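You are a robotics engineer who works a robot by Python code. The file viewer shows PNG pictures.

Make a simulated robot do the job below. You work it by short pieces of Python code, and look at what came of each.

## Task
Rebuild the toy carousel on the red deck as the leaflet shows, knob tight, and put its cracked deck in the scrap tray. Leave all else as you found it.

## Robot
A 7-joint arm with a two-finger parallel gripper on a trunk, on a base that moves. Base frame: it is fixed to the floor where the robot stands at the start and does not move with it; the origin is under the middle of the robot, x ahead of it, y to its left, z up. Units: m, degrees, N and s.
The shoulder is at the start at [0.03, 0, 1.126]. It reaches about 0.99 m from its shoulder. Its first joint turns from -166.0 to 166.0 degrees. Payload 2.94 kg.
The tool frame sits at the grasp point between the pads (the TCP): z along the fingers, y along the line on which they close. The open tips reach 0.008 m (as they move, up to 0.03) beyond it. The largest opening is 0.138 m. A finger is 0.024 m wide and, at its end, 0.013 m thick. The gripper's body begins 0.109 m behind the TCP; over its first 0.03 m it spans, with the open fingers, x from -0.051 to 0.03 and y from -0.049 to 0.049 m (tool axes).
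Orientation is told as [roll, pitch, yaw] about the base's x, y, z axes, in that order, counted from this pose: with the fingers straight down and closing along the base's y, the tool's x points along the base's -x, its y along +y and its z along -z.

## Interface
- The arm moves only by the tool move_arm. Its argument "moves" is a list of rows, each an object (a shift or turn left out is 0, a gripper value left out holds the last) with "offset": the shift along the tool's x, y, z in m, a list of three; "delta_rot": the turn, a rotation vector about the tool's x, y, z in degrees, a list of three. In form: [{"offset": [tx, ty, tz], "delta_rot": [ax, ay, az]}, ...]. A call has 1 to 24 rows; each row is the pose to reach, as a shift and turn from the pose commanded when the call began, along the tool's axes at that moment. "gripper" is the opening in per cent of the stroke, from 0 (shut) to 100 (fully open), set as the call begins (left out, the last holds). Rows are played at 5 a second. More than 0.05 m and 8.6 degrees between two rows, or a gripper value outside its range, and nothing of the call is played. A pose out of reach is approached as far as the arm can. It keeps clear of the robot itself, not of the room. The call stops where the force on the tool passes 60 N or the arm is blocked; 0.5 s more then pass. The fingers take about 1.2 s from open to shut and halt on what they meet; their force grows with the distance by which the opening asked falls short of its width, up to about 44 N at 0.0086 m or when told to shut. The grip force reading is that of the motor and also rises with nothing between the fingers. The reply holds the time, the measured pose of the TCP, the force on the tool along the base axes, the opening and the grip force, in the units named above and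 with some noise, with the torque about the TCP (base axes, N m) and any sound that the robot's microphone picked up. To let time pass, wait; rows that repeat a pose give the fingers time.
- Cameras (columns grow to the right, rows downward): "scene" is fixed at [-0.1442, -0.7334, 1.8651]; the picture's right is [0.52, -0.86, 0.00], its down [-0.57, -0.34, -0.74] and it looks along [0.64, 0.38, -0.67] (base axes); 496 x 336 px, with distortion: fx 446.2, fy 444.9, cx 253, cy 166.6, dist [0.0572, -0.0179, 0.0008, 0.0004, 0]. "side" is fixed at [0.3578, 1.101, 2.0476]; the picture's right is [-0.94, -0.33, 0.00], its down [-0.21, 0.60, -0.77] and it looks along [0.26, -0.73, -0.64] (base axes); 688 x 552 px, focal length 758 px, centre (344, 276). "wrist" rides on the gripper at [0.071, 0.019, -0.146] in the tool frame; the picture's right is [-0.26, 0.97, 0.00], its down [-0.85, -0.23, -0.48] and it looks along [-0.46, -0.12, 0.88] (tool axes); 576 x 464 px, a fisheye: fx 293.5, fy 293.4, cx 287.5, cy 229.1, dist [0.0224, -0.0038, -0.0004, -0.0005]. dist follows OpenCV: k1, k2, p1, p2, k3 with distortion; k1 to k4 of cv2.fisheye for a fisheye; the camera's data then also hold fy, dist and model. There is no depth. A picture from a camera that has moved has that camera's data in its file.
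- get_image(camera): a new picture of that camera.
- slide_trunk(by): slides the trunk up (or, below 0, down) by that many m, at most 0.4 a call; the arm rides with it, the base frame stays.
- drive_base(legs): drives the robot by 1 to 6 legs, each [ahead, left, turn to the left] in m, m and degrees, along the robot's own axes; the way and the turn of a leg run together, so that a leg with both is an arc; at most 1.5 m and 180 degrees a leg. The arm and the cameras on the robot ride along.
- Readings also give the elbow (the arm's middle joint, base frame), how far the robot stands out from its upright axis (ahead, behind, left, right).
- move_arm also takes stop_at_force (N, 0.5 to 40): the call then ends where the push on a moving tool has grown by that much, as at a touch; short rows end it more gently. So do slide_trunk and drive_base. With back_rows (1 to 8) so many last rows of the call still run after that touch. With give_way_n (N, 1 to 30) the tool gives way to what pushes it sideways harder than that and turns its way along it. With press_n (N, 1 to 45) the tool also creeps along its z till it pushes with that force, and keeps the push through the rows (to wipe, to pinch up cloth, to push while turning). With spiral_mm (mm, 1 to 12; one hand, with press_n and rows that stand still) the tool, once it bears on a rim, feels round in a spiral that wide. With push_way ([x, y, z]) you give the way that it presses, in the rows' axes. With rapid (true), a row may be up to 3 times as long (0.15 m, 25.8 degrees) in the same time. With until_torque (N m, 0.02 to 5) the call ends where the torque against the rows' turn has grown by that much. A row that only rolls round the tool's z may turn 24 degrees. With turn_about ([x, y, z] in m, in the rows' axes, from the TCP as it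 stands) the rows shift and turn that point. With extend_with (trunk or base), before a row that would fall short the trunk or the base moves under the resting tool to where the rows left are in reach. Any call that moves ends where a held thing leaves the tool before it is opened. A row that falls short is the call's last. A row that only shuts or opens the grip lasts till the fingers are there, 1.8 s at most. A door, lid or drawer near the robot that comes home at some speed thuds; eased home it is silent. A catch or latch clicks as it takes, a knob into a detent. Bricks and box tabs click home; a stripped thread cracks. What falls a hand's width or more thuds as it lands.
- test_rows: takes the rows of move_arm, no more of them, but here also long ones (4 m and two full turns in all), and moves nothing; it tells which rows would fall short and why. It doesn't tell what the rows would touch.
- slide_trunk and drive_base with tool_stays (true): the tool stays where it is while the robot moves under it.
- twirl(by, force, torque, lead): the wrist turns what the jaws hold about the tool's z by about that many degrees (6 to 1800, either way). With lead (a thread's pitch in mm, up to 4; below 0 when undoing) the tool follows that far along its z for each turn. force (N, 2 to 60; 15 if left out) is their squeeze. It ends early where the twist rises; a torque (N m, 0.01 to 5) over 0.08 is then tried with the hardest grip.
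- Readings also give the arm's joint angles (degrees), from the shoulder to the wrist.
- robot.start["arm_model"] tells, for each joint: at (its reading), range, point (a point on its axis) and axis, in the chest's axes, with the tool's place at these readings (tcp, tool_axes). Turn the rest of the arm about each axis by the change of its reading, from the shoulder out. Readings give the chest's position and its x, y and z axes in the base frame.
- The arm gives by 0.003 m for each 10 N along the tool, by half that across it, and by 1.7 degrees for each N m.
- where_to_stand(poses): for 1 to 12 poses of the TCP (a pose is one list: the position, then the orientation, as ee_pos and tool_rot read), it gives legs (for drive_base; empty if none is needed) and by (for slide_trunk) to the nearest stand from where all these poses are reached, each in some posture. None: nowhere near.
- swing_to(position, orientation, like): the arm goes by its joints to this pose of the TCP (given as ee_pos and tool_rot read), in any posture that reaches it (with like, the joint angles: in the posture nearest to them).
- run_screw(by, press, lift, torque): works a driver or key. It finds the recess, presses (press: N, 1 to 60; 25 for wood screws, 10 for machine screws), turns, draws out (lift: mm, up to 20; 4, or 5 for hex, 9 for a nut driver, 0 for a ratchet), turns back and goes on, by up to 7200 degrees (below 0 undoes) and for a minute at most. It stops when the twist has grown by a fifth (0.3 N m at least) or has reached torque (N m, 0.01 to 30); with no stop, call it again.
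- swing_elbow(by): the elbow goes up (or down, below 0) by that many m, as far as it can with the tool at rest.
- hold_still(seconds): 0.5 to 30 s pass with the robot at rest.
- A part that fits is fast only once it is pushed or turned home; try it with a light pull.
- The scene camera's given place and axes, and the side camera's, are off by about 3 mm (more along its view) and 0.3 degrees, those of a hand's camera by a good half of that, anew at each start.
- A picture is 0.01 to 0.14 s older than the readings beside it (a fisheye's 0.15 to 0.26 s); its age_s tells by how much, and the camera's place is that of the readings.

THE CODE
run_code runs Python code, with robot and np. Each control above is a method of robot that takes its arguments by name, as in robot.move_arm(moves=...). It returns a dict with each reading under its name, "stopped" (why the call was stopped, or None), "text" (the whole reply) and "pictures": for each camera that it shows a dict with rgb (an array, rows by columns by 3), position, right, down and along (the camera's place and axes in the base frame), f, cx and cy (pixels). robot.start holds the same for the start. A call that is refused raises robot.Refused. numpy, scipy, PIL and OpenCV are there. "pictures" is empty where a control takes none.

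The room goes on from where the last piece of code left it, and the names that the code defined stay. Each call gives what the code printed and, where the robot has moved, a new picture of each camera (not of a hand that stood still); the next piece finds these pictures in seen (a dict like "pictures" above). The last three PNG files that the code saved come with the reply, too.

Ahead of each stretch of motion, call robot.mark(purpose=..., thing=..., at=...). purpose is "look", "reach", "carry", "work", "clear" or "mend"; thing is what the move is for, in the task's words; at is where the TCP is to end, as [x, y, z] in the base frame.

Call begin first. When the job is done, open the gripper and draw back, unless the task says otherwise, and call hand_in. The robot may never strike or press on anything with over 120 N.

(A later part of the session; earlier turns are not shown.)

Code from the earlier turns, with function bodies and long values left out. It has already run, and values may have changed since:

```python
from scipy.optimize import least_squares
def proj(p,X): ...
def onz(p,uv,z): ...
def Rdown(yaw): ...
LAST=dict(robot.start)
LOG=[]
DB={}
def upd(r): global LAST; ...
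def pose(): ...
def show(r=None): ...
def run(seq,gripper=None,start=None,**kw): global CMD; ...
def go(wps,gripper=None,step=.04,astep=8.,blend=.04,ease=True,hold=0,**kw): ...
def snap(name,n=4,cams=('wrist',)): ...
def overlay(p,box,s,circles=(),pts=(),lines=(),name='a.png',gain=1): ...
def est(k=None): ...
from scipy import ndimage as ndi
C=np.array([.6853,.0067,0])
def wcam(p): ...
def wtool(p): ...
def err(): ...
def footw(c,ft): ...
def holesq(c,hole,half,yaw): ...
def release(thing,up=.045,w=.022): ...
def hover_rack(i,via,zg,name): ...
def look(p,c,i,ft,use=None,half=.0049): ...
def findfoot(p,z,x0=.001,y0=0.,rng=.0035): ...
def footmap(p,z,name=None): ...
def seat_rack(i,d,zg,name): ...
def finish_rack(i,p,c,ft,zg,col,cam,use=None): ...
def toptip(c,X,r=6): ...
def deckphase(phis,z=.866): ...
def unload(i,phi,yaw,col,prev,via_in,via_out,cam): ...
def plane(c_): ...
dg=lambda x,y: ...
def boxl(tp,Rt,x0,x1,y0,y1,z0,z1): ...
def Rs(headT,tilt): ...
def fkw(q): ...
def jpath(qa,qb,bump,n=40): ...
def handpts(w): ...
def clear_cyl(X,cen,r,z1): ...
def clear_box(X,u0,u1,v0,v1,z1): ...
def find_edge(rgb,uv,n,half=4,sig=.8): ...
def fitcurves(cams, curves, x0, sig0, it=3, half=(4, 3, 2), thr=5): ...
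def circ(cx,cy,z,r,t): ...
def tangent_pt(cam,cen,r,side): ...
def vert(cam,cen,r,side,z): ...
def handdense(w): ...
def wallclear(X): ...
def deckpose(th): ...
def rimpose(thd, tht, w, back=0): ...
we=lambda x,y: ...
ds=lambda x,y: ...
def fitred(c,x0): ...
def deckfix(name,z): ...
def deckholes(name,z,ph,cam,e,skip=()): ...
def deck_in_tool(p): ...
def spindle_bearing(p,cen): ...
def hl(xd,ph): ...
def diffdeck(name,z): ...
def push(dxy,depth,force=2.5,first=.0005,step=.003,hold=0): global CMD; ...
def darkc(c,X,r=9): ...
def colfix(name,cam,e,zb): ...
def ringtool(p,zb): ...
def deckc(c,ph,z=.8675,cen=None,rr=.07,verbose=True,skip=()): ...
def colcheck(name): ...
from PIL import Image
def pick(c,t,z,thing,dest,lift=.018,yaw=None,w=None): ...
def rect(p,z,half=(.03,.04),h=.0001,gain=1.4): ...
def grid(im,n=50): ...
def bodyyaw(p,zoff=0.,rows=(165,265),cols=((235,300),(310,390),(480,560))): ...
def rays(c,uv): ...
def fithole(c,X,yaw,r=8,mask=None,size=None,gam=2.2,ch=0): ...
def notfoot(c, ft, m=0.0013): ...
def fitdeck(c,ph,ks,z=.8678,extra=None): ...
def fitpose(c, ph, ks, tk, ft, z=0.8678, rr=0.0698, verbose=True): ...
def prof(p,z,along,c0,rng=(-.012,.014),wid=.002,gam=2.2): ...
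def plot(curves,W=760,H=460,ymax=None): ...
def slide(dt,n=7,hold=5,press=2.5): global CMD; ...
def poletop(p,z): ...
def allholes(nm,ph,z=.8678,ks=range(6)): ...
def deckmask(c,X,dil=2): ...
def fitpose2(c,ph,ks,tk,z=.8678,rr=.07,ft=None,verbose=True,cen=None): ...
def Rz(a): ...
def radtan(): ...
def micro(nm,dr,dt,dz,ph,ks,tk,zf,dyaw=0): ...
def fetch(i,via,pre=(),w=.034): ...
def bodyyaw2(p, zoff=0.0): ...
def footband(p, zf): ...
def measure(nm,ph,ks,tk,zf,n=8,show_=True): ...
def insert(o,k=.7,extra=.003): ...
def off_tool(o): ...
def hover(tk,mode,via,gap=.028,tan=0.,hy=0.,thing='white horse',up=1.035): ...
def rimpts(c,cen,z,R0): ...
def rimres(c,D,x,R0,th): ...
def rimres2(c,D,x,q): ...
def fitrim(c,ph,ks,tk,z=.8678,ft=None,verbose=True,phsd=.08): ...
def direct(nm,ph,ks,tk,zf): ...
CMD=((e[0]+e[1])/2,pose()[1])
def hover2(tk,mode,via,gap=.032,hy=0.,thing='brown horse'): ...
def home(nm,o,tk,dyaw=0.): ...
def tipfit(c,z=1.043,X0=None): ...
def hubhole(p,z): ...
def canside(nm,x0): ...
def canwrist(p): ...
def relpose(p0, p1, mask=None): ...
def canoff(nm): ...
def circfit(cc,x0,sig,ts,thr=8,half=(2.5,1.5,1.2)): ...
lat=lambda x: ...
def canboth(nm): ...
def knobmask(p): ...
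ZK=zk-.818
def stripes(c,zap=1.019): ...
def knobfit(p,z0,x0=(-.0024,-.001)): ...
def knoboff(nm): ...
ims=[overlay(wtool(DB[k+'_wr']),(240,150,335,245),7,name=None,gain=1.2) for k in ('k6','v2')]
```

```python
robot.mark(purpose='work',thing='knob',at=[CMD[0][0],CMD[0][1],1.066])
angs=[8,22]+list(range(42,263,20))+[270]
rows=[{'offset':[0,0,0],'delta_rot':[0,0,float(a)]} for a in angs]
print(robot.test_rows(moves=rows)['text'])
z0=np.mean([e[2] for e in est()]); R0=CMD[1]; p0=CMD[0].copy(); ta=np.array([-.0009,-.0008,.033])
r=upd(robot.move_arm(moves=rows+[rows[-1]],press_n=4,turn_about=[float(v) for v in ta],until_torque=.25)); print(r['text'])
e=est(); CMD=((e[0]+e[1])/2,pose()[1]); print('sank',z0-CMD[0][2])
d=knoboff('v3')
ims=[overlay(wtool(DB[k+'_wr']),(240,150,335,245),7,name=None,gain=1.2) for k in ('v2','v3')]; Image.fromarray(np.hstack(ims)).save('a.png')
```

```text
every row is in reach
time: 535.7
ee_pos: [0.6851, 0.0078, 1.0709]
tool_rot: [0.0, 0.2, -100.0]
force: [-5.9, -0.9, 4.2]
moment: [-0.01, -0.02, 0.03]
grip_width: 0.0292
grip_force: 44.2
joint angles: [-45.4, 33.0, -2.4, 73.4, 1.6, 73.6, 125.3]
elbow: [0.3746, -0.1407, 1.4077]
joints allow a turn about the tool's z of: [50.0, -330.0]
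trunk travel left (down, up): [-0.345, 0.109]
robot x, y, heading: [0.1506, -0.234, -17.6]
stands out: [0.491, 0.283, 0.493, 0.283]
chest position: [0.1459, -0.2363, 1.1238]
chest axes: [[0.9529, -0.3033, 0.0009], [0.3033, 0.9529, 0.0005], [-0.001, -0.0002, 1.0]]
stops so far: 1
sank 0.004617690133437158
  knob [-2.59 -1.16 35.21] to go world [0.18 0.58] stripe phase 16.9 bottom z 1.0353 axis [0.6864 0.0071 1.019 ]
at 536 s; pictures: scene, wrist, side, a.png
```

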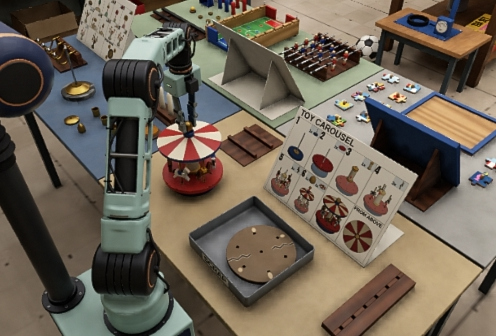

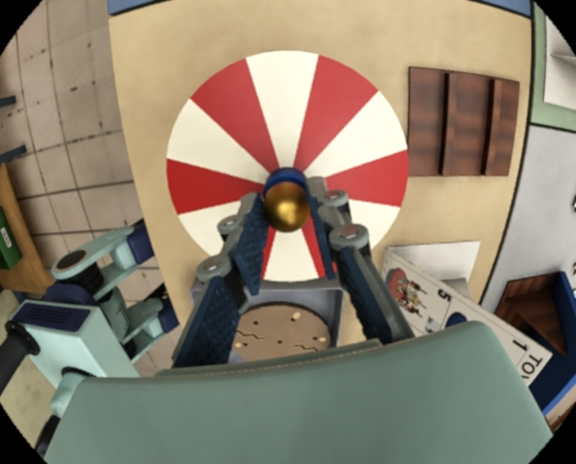

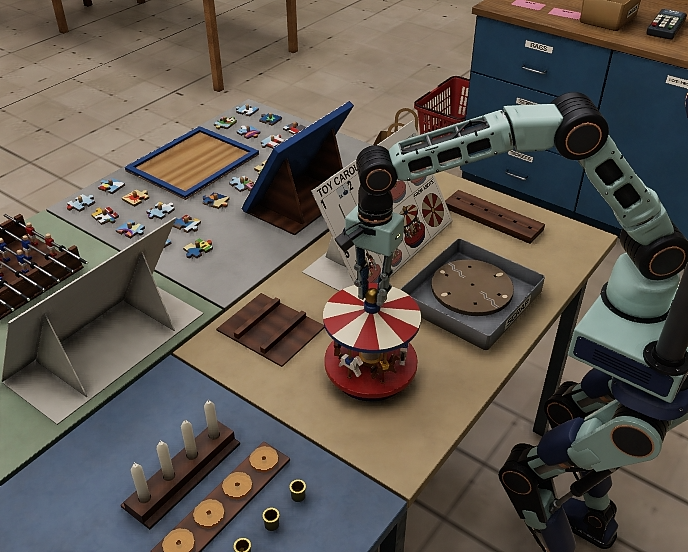

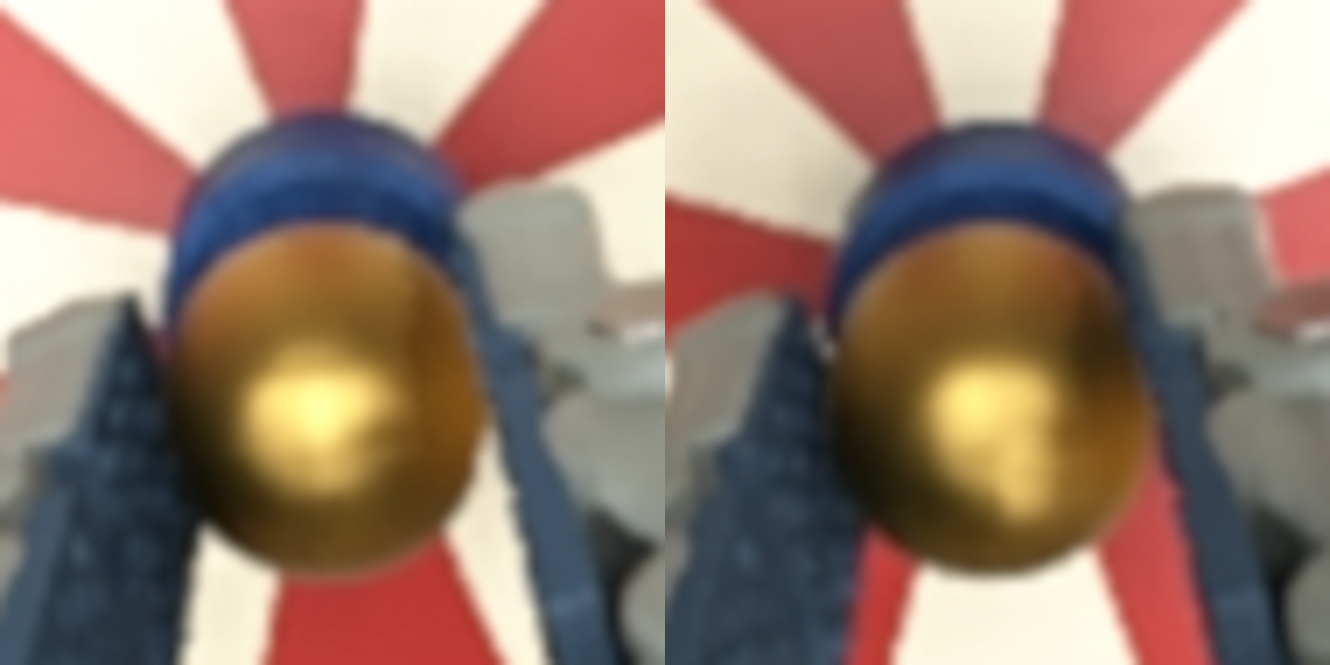

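```python
go([(CMD[0]+[-.0014,-.0002,.0006],None)],ease=False,hold=3)
p=snap('v4',6,cams=('wrist','side')); d=knoboff('v4')
ims=[overlay(DB[k+'_si'],(315,275,430,410),7,name=None,gain=1.3) for k in ('v0','v4')]; Image.fromarray(np.hstack(ims)).save('a.png')
for k in ('u5','v0','v4'):
    cc_,x_,sd,rms=canside(k,[C[0],C[1],.9945]); print(k,x_.round(4),lat(x_))
```

```text
t 536.6 pos [0.6856, 0.0079, 1.071] rot [-0.1, 0.1, -100.0] F [-5.9, -1.7, 1.0] M [-0.06, 0.04, 0.0] w 0.0292 gf 44.4 q [-45.4, 33.2, -2.4, 73.1, 1.6, 73.9, 125.3] stop None
    ['mean force: [-6.35, -1.29, 0.91]', 'stops so far: 1']
  knob [-2.58 -1.15 35.21] to go world [0.08 0.57] stripe phase 21.4 bottom z 1.0354 axis [0.6872 0.0071 1.019 ]
u5 [0.686  0.0067 0.9951 0.1001] 0.62
v0 [0.6859 0.0067 0.9951 0.1   ] 0.59
v4 [0.6863 0.0067 0.9951 0.1   ] 0.94
at 537 s; pictures: scene, wrist, side, a.png
```

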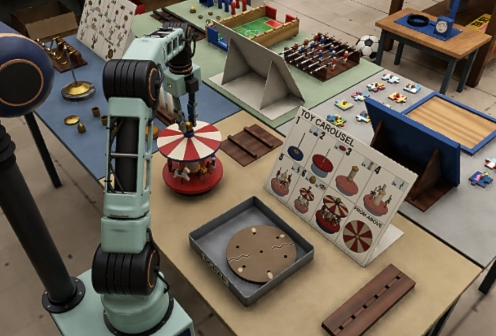

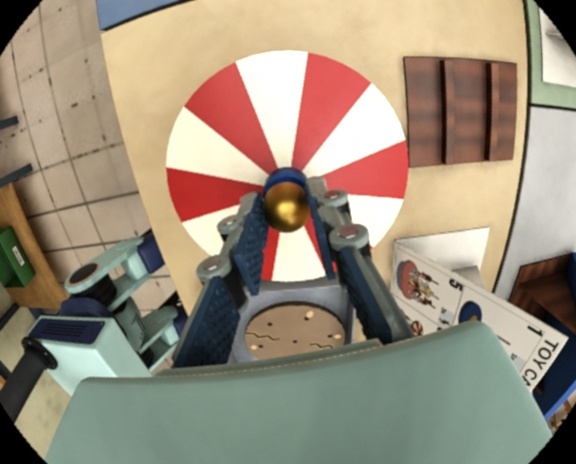

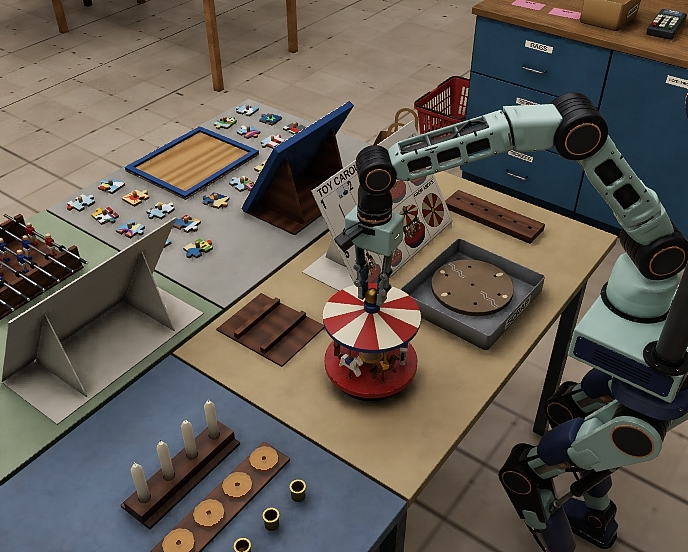

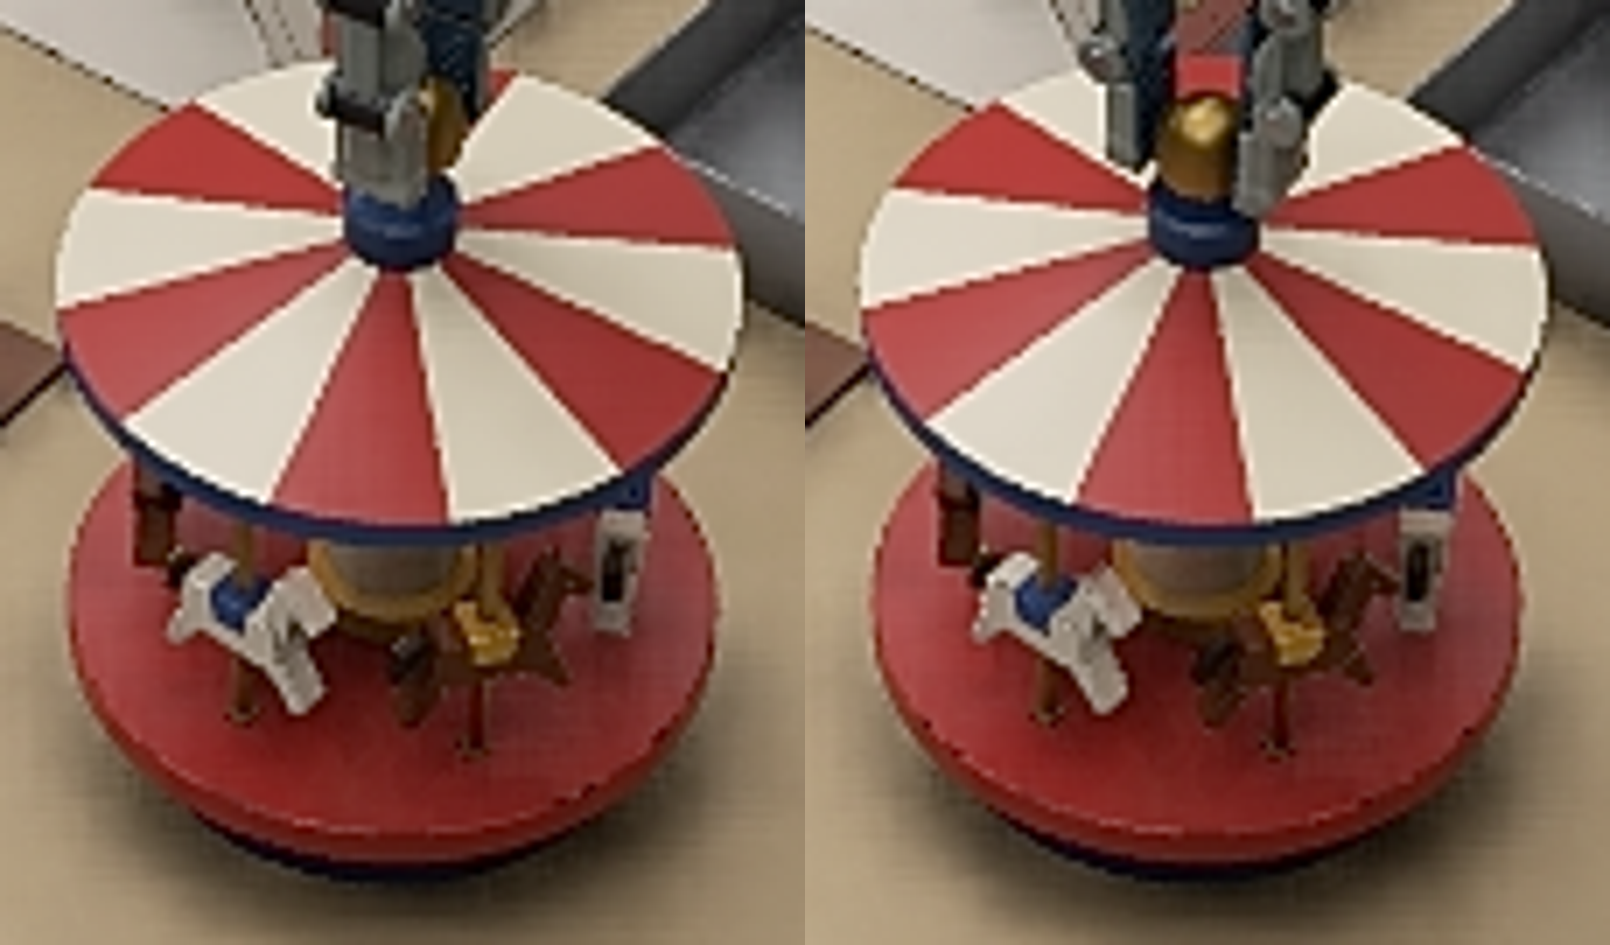

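```python
c0=wcam(DB['s0_wr']); matpx=[(267.5,236),(284,317),(359,308)]; MP=[onz(c0,q,.824) for q in matpx]+[onz(c0,q,.866) for q in ((130,54),(151,208))]
print(np.array(MP).round(3))
p=snap('v5',4); cc=wcam(p); print(stripes(cc), np.degrees(np.arctan2(-cc['Rt'][1,0],-cc['Rt'][0,0])), p.get('age_s'))
overlay(cc,(0,0,576,464),2,pts=MP,name='a.png')
print(LOG[-2]); print(LOG[-1])
```

```text
[[ 0.829 -0.1    0.824]
 [ 1.017 -0.158  0.824]
 [ 1.063 -0.008  0.824]
 [ 0.474 -0.133  0.866]
 [ 0.686 -0.231  0.866]]
(array([0.6872, 0.0071, 1.019 ]), np.float64(21.36029670127422), 141, np.float64(0.14694212866284623)) -15.002721712346553 0.199
{'stopped': None, 'time': 535.7, 'ee_pos': [0.6851, 0.0078, 1.0709], 'tool_rot': [0.0, 0.2, -100.0], 'force': [-5.9, -0.9, 4.2], 'moment': [-0.01, -0.02, 0.03], 'grip_width': 0.0292, 'grip_force': 44.2, 'joint angles': [-45.4, 33.0, -2.4, 73.4, 1.6, 73.6, 125.3], 'elbow': [0.3746, -0.1407, 1.4077], "joints allow a turn about the tool's z of": [50.0, -330.0], 'trunk travel left (down, up)': [-0.345, 0.109], 'robot x, y, heading': [0.1506, -0.234, -17.6], 'stands out': [0.491, 0.283, 0.493, 0.283], 'chest position': [0.1459, -0.2363, 1.1238], 'chest axes': [[0.9529, -0.3033, 0.0009], [0.3033, 0.9529, 0.0005], [-0.001, -0.0002, 1.0]], 'stops so far': 1}
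{'stopped': None, 'time': 536.6, 'ee_pos': [0.6856, 0.0079, 1.071], 'tool_rot': [-0.1, 0.1, -100.0], 'force': [-5.9, -1.7, 1.0], 'mean force': [-6.35, -1.29, 0.91], 'moment': [-0.06, 0.04, 0.0], 'grip_width': 0.0292, 'grip_force': 44.4, 'joint angles': [-45.4, 33.2, -2.4, 73.1, 1.6, 73.9, 125.3], 'elbow': [0.3734, -0.1433, 1.4064], "joints allow a turn about the tool's z of": [50.0, -330.0], 'trunk travel left (down, up)': [-0.345, 0.109], 'robot x, y, heading': [0.1506, -0.234, -17.6], 'stands out': [0.492, 0.283, 0.494, 0.283], 'chest position': [0.146, -0.2363, 1.1238], 'chest axes': [[0.9529, -0.3033, 0.0008], [0.3033, 0.9529, 0.0005], [-0.0009, -0.0002, 1.0]], 'stops so far': 1}
at 537 s; pictures: a.png
```

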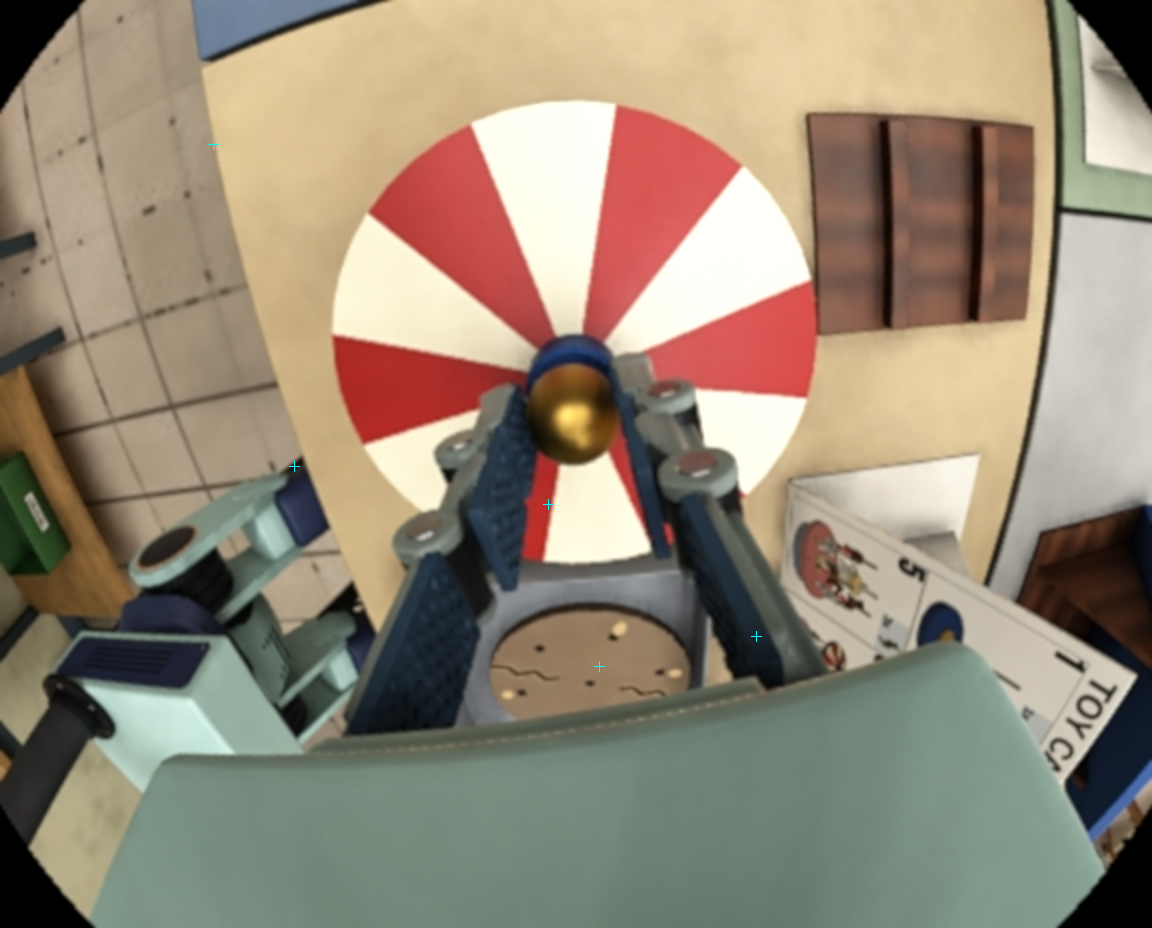

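```python
R0=np.diag([-1.,1,-1]); print(Rdown(-18.8).round(4),pose()[1].round(3))
e=est(); CMD=((e[0]+e[1])/2,pose()[1])
assert abs(np.degrees(np.arctan2(-CMD[1][1,0],-CMD[1][0,0]))+100)<1
robot.mark(purpose='mend',thing='knob',at=list(CMD[0]+[-.0026,-.0005,0]))
go([(CMD[0]+[-.0026,-.0005,0],None)],step=.0015,ease=False,hold=2)
d=knoboff('v6')
```

```text
[[-0.9466  0.3223  0.    ]
 [ 0.3223  0.9466  0.    ]
 [ 0.      0.     -1.    ]] [[ 0.174  0.985 -0.001]
 [ 0.985 -0.174  0.002]
 [ 0.002 -0.002 -1.   ]]
t 537.5 pos [0.6851, 0.0079, 1.0709] rot [0.1, 0.1, -100.0] F [-2.3, -1.2, 0.7] M [-0.02, 0.05, 0.03] w 0.0292 gf 44.3 q [-45.5, 32.9, -2.5, 73.5, 1.5, 73.6, 125.4] stop None
    ['mean force: [-3.3, -1.18, 0.62]', 'stops so far: 1']
  knob [-2.61 -1.17 35.21] to go world [ 0.38 -0.22] stripe phase 26.4 bottom z 1.0355 axis [0.6851 0.0064 1.019 ]
at 538 s; pictures: scene, wrist, side
```

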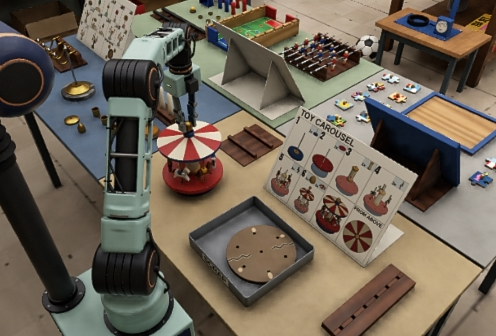

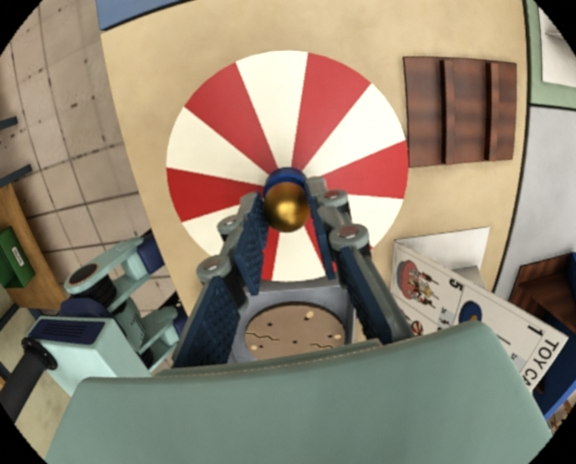

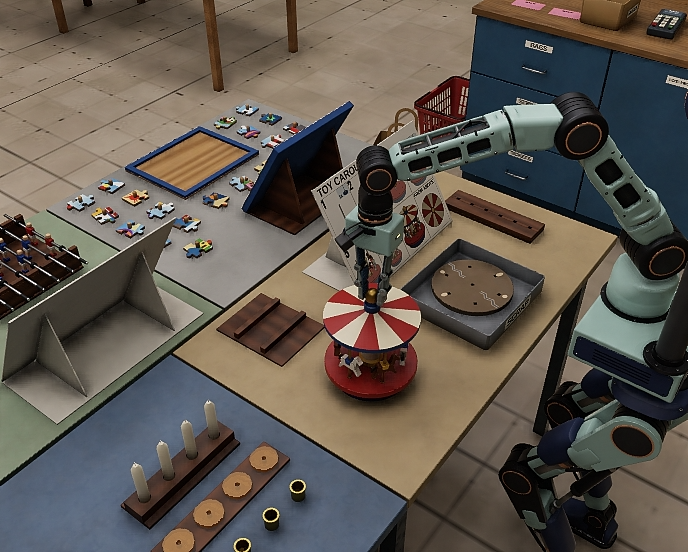

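```python
robot.mark(purpose='work',thing='knob',at=[CMD[0][0]-.001,CMD[0][1],1.066])
go([(CMD[0]+[-.0011,-.0004,0],None)],ease=False,hold=0)
r=upd(robot.twirl(by=1500,force=15,torque=.5,lead=1.5)); print(r['text'])
e=est(); CMD=((e[0]+e[1])/2,pose()[1])
p=snap('w0',8,cams=('wrist','side')); cc=wcam(p); print(stripes(cc))
ims=[overlay(wtool(DB[k+'_wr']),(240,150,335,245),7,name=None,gain=1.2) for k in ('k3','w0')]; Image.fromarray(np.hstack(ims)).save('a.png')
ims=[overlay(DB[k+'_si'],(315,275,430,410),7,name=None,gain=1.3) for k in ('v4','w0')]; Image.fromarray(np.hstack(ims)).save('b.png')
```

```text
t 537.9 pos [0.685, 0.0078, 1.0709] rot [0.1, 0.2, -100.0] F [1.5, 1.9, 1.4] M [-0.03, 0.03, -0.01] w 0.0292 gf 44.1 q [-45.5, 32.7, -2.4, 73.8, 1.5, 73.4, 125.3] stop None
    ['stops so far: 1']
time: 600.6
ee_pos: [0.6848, 0.0069, 1.0666]
tool_rot: [-0.7, 0.9, -130.0]
force: [0.5, 0.2, -0.2]
mean force: [-0.08, -0.08, 0.15]
moment: [0.01, 0.03, -0.03]
grip_width: 0.0445
grip_force: 0.2
joint angles: [-53.0, 33.1, -15.1, 74.9, 9.6, 72.7, 149.9]
elbow: [0.3617, -0.1205, 1.4088]
trunk travel left (down, up): [-0.345, 0.109]
robot x, y, heading: [0.1506, -0.234, -17.6]
stands out: [0.509, 0.283, 0.475, 0.283]
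chest position: [0.1467, -0.2355, 1.1245]
chest axes: [[0.9529, -0.3033, 0.0], [0.3033, 0.9529, 0.0], [0.0, 0.0, 1.0]]
stops so far: 1
fingers rolled: 1110.0
strokes: 7
(array([0.6848, 0.0067, 1.019 ]), np.float64(26.353724054932268), 146, np.float64(0.14575329217330008))
at 601 s; pictures: scene, wrist, side, a.png, b.png
```

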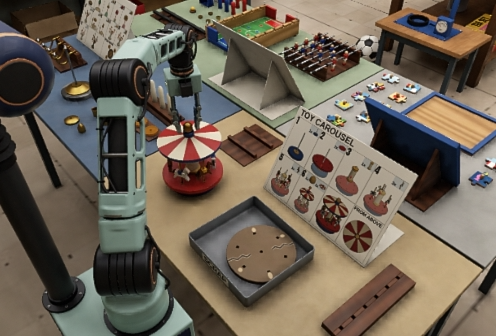

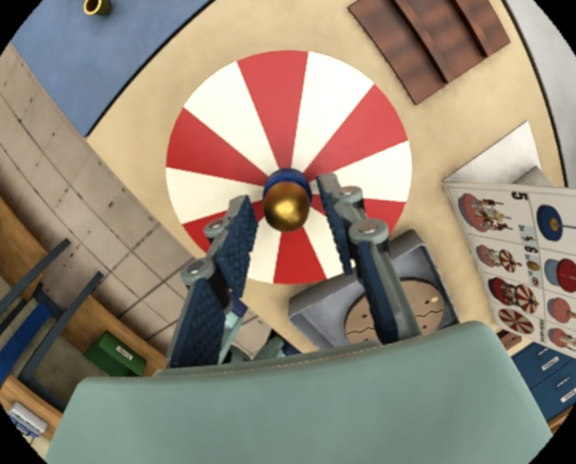

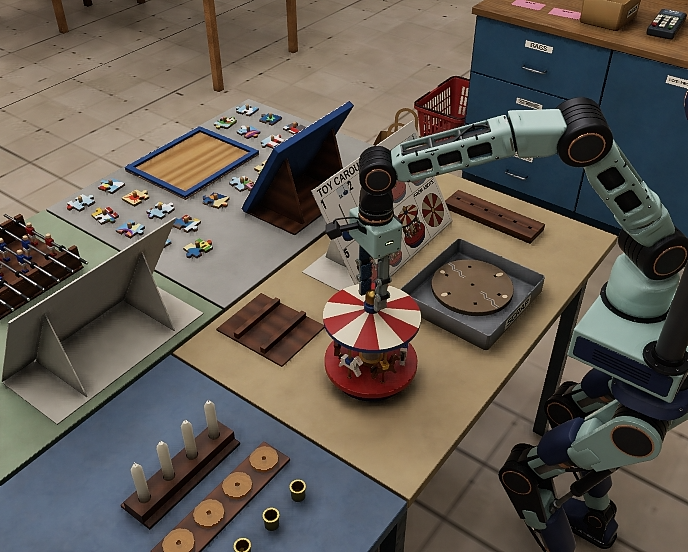

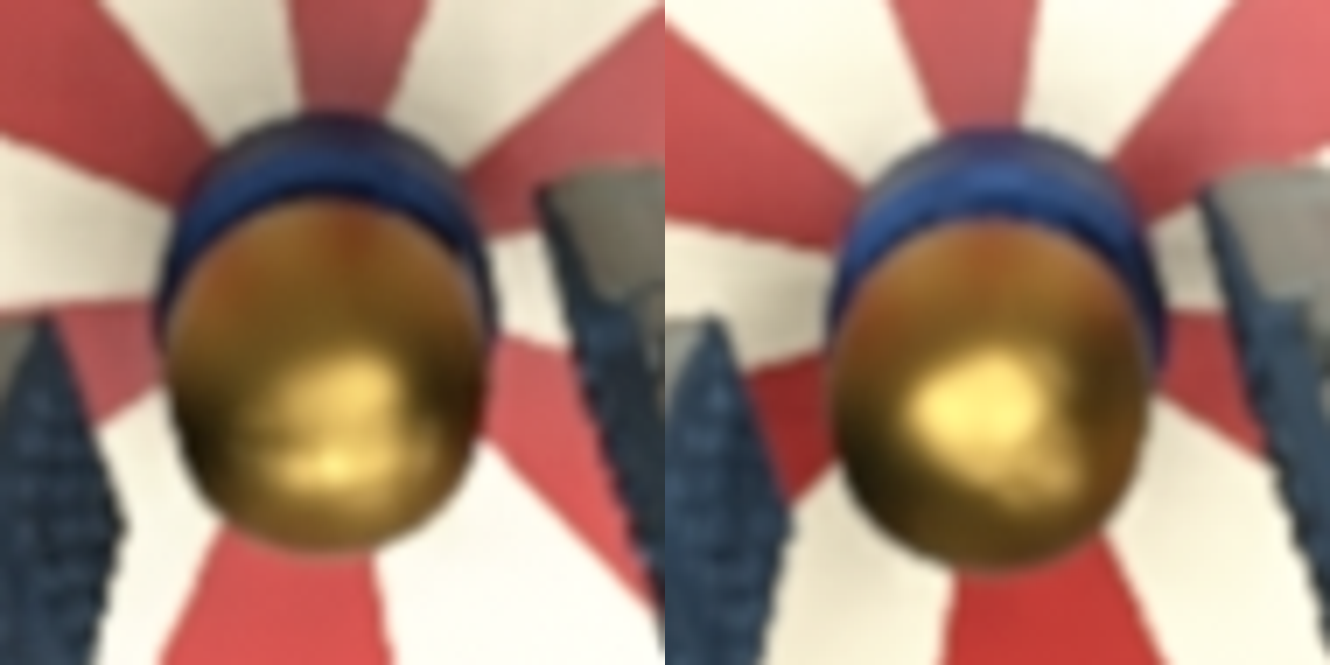

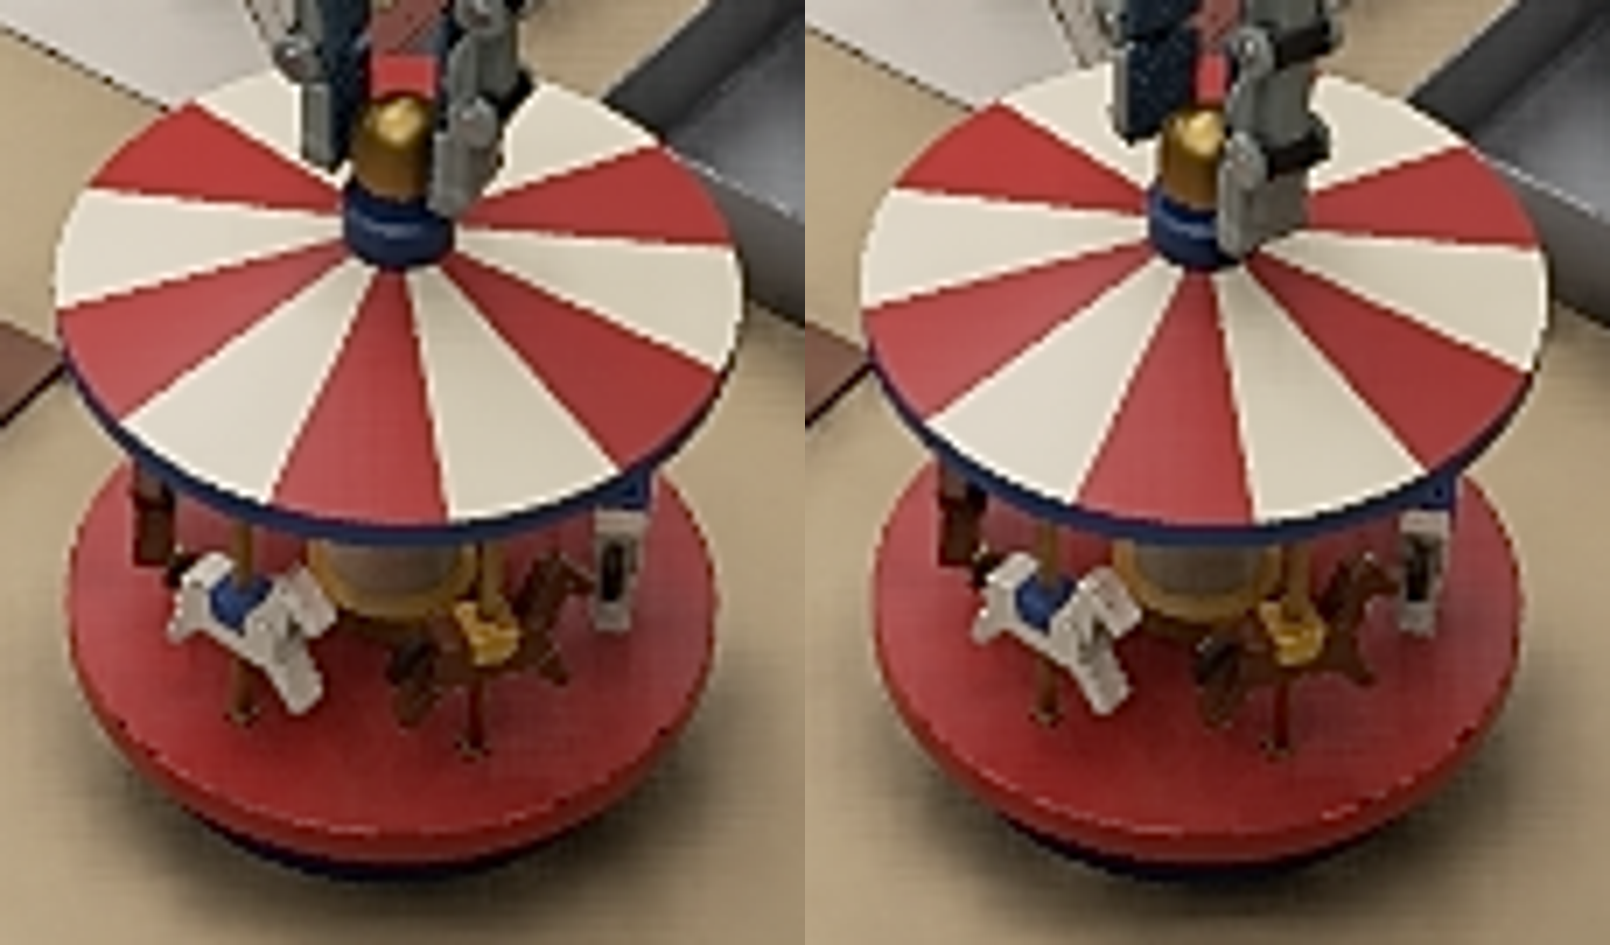

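```python
r=upd(robot.twirl(by=600,force=15,torque=.5,lead=1.5)); print(r['text'])
e=est(); CMD=((e[0]+e[1])/2,pose()[1])
p=snap('w1',8,cams=('wrist','side')); cc=wcam(p); print(stripes(cc))
for k in ('k3','k4','k5','w0','w1'):
    P_=DB[k+'_wr']; cc=wcam(P_); ap,ph,n,e_=stripes(cc); xk,rms=knobfit(P_,cc['tp'][2]-1.031); d=ap-footw(cc,xk); print(k,'axis-knob tool (knob bottom taken at 1.031)',((cc['Rt'].T@(d*[1,1,0]))*1000).round(2)[:2])
ims=[overlay(wtool(DB[k+'_wr']),(240,150,335,245),7,name=None,gain=1.2) for k in ('k3','w1')]; Image.fromarray(np.hstack(ims)).save('a.png')
ims=[overlay(DB[k+'_si'],(315,275,430,410),7,name=None,gain=1.3) for k in ('k1','w1')]; Image.fromarray(np.hstack(ims)).save('b.png')
```

```text
time: 677.8
ee_pos: [0.6844, 0.0081, 1.0621]
tool_rot: [0.9, 1.1, -45.3]
force: [-0.1, 0.3, -0.7]
mean force: [0.06, -0.31, -0.09]
moment: [0.0, 0.01, 0.03]
grip_width: 0.0445
grip_force: 0.1
joint angles: [-42.5, 32.6, 1.3, 75.5, 0.7, 71.4, 71.2]
elbow: [0.3787, -0.1495, 1.4102]
trunk travel left (down, up): [-0.345, 0.109]
robot x, y, heading: [0.1506, -0.234, -17.6]
stands out: [0.493, 0.283, 0.465, 0.283]
chest position: [0.1467, -0.2355, 1.1245]
chest axes: [[0.9529, -0.3033, 0.0], [0.3033, 0.9529, 0.0], [0.0, 0.0, 1.0]]
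stops so far: 1
fingers rolled: 465.0
strokes: 9
(array([0.6858, 0.0065, 1.019 ]), np.float64(25.916393240644684), 132, np.float64(0.12251576589560126))
k3 axis-knob tool (knob bottom taken at 1.031) [1.9  0.43]
k4 axis-knob tool (knob bottom taken at 1.031) [1.83 0.37]
k5 axis-knob tool (knob bottom taken at 1.031) [1.97 0.54]
w0 axis-knob tool (knob bottom taken at 1.031) [2.05 1.  ]
w1 axis-knob tool (knob bottom taken at 1.031) [1.37 0.63]
at 678 s; pictures: scene, wrist, side, a.png, b.png
```

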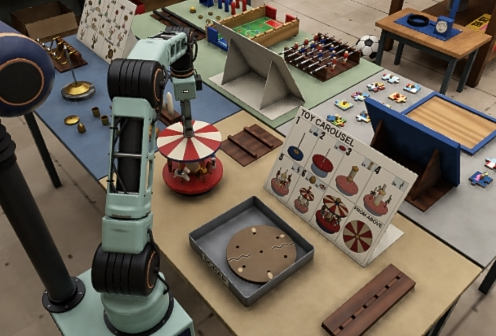

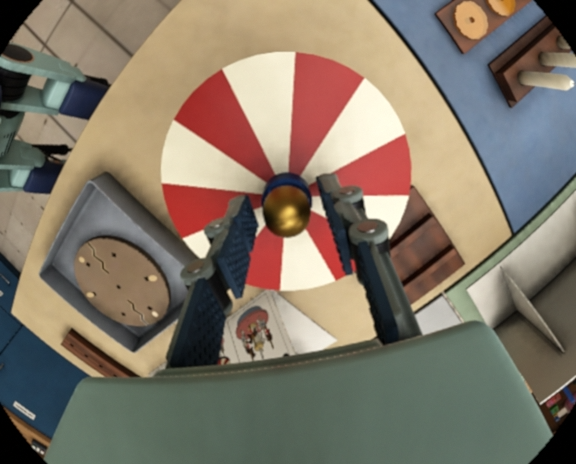

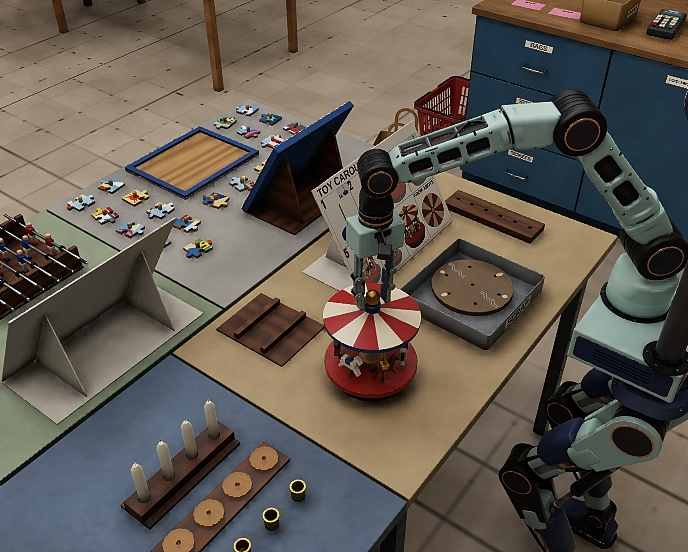

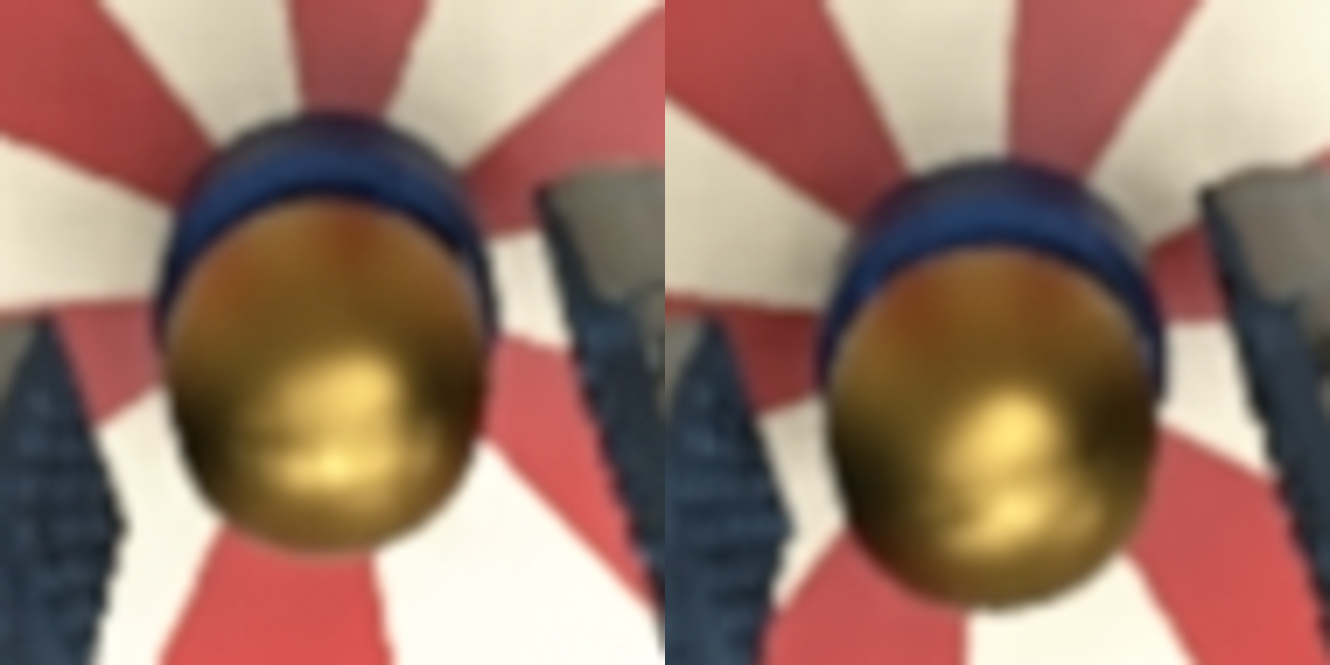

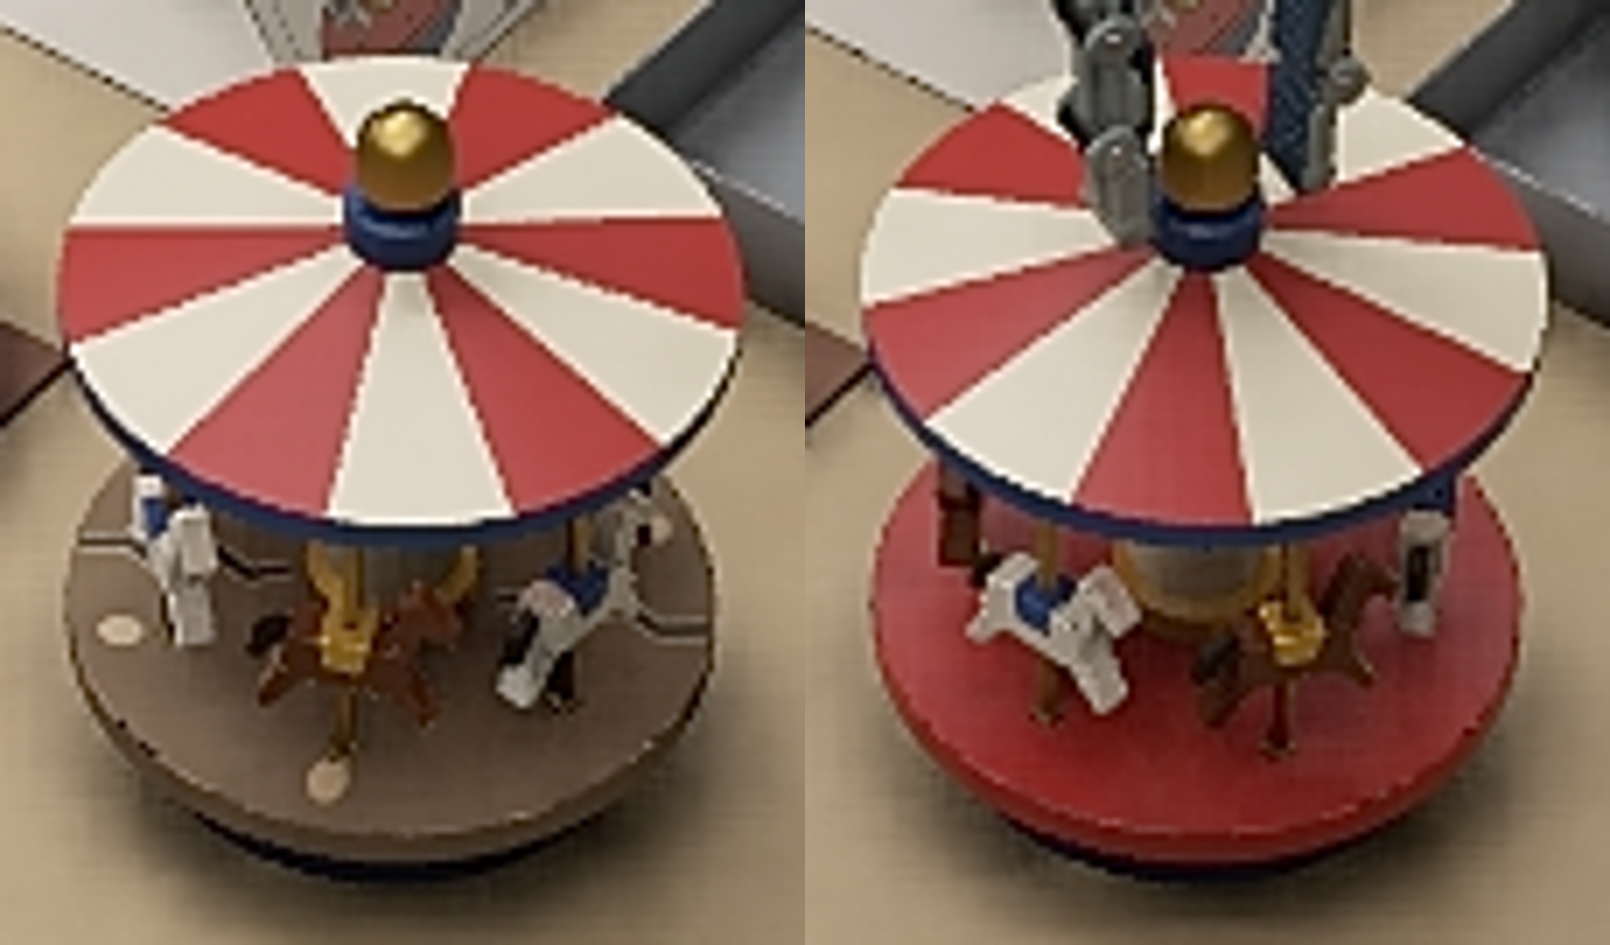

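```python
print(LOG[-1])
cc=wcam(DB['w1_wr']); ap,ph,n,e_=stripes(cc); xk,rms=knobfit(DB['w1_wr'],cc['tp'][2]-1.031); kc=footw(cc,xk+[.0018,.0004,0]); print(ap,kc)
Rn=Rdown(-45); ctr=(ap+kc)/2; tgt=ctr-Rn@np.array([-.0002,-.0009,0]); tgt[2]=1.0655; dmove=tgt-cc['tp']; print(dmove)
robot.mark(purpose='work',thing='knob',at=list(tgt))
go([(CMD[0]+dmove*[.8,.8,1],Rn)],ease=False,hold=1); err()
p=snap('w2',6); cc=wcam(p); ap,ph,n,e_=stripes(cc); print('axis in tool',((cc['Rt'].T@(ap-cc['tp']))*1000).round(2),ph)
```

```text
{'stopped': None, 'time': 677.8, 'ee_pos': [0.6844, 0.0081, 1.0621], 'tool_rot': [0.9, 1.1, -45.3], 'force': [-0.1, 0.3, -0.7], 'mean force': [0.06, -0.31, -0.09], 'moment': [0.0, 0.01, 0.03], 'grip_width': 0.0445, 'grip_force': 0.1, 'joint angles': [-42.5, 32.6, 1.3, 75.5, 0.7, 71.4, 71.2], 'elbow': [0.3787, -0.1495, 1.4102], 'trunk travel left (down, up)': [-0.345, 0.109], 'robot x, y, heading': [0.1506, -0.234, -17.6], 'stands out': [0.493, 0.283, 0.465, 0.283], 'chest position': [0.1467, -0.2355, 1.1245], 'chest axes': [[0.9529, -0.3033, 0.0], [0.3033, 0.9529, 0.0], [0.0, 0.0, 1.0]], 'stops so far': 1, 'fingers rolled': 465.0, 'strokes': 9}
[0.6858 0.0065 1.019 ] [0.6854 0.0067 1.031 ]
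[ 0.0012 -0.0002  0.004 ]
t 678.3 pos [0.6857, 0.0076, 1.0651] rot [0.1, -0.2, -45.0] F [-0.4, 1.0, -0.1] M [-0.03, -0.02, 0.0] w 0.0445 gf 0.0 q [-43.5, 33.0, 0.9, 74.2, -0.7, 72.7, 71.7] stop None
    ['stops so far: 1']
  err mm [ 0.2  0.3 -0.7] rot [-0.07 -0.21  0.  ]
axis in tool [-1.7  -1.51 46.47] 26.047414865874114
at 678 s; pictures: scene, wrist, side
```

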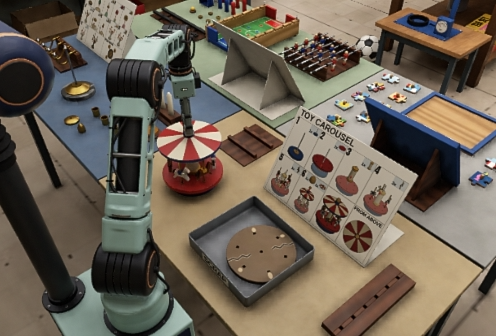

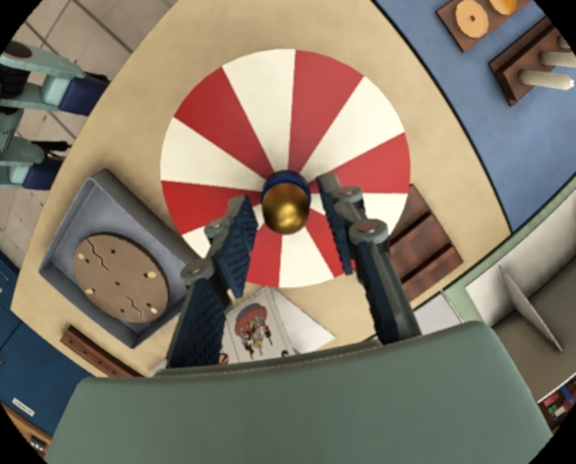

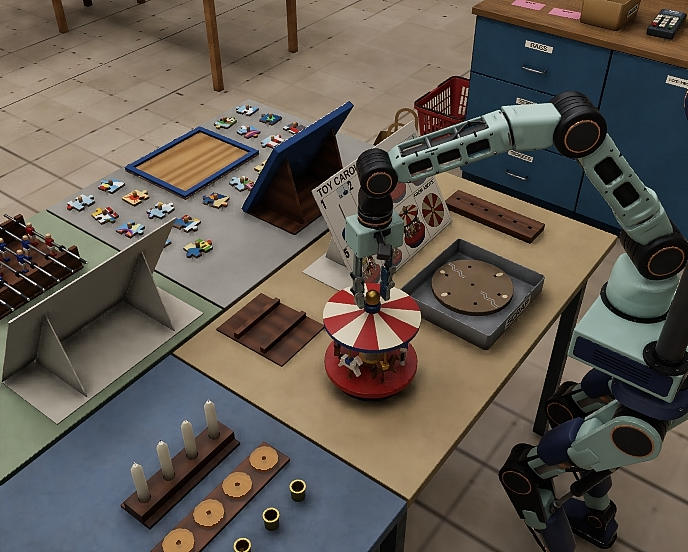

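```python
run([CMD],gripper=0); show()
ta=[-.0014,-.0012,.03]
def roll(a,n,tq=.5):
    global CMD
    rows=[{'offset':[0,0,0],'delta_rot':[0,0,float(a*(i+1)/n)]} for i in range(n)]
    r=upd(robot.move_arm(moves=rows,turn_about=ta,until_torque=tq)); e=est(); CMD=((e[0]+e[1])/2,pose()[1])
    print(r['time'],r['tool_rot'],'F',r['force'],'M',r['moment'],'w',r['grip_width'],r['stopped'],[l for l in r['text'].split('\n') if 'sound' in l or 'crack' in l or 'click' in l]); return r
for i in range(3):
    r=roll(6,4,tq=max(.05,.5-abs(LAST['moment'][2])))
    if r['stopped'] or abs(r['moment'][2])>.4: break
p=snap('w3',6,cams=('wrist','side')); print(stripes(wcam(p)))
```

```text
t 679.3 pos [0.6856, 0.0061, 1.0661] rot [0.0, -0.2, -45.0] F [-1.4, -1.0, -0.3] M [-0.02, 0.04, 0.03] w 0.0294 gf 44.0 q [-43.5, 33.0, 0.9, 74.2, -0.8, 72.8, 71.7] stop None
    ['mean force: [-0.39, -0.53, 0.04]', 'stops so far: 1']
681.1 [-0.1, -0.4, -50.1] F [-2.3, -3.5, 0.5] M [-0.11, 0.08, 0.3] w 0.0294 None []
682.4 [-0.1, -0.3, -56.5] F [-2.4, -3.2, -0.3] M [-0.02, -0.03, 0.11] w 0.0294 None []
683.4 [-0.1, 0.0, -62.4] F [-3.9, -3.8, -0.6] M [-0.08, 0.11, 0.21] w 0.0292 None []
(array([0.6855, 0.0066, 1.019 ]), np.float64(24.57555939985195), 140, np.float64(0.13295104549116754))
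at 683 s; pictures: scene, wrist, side
```

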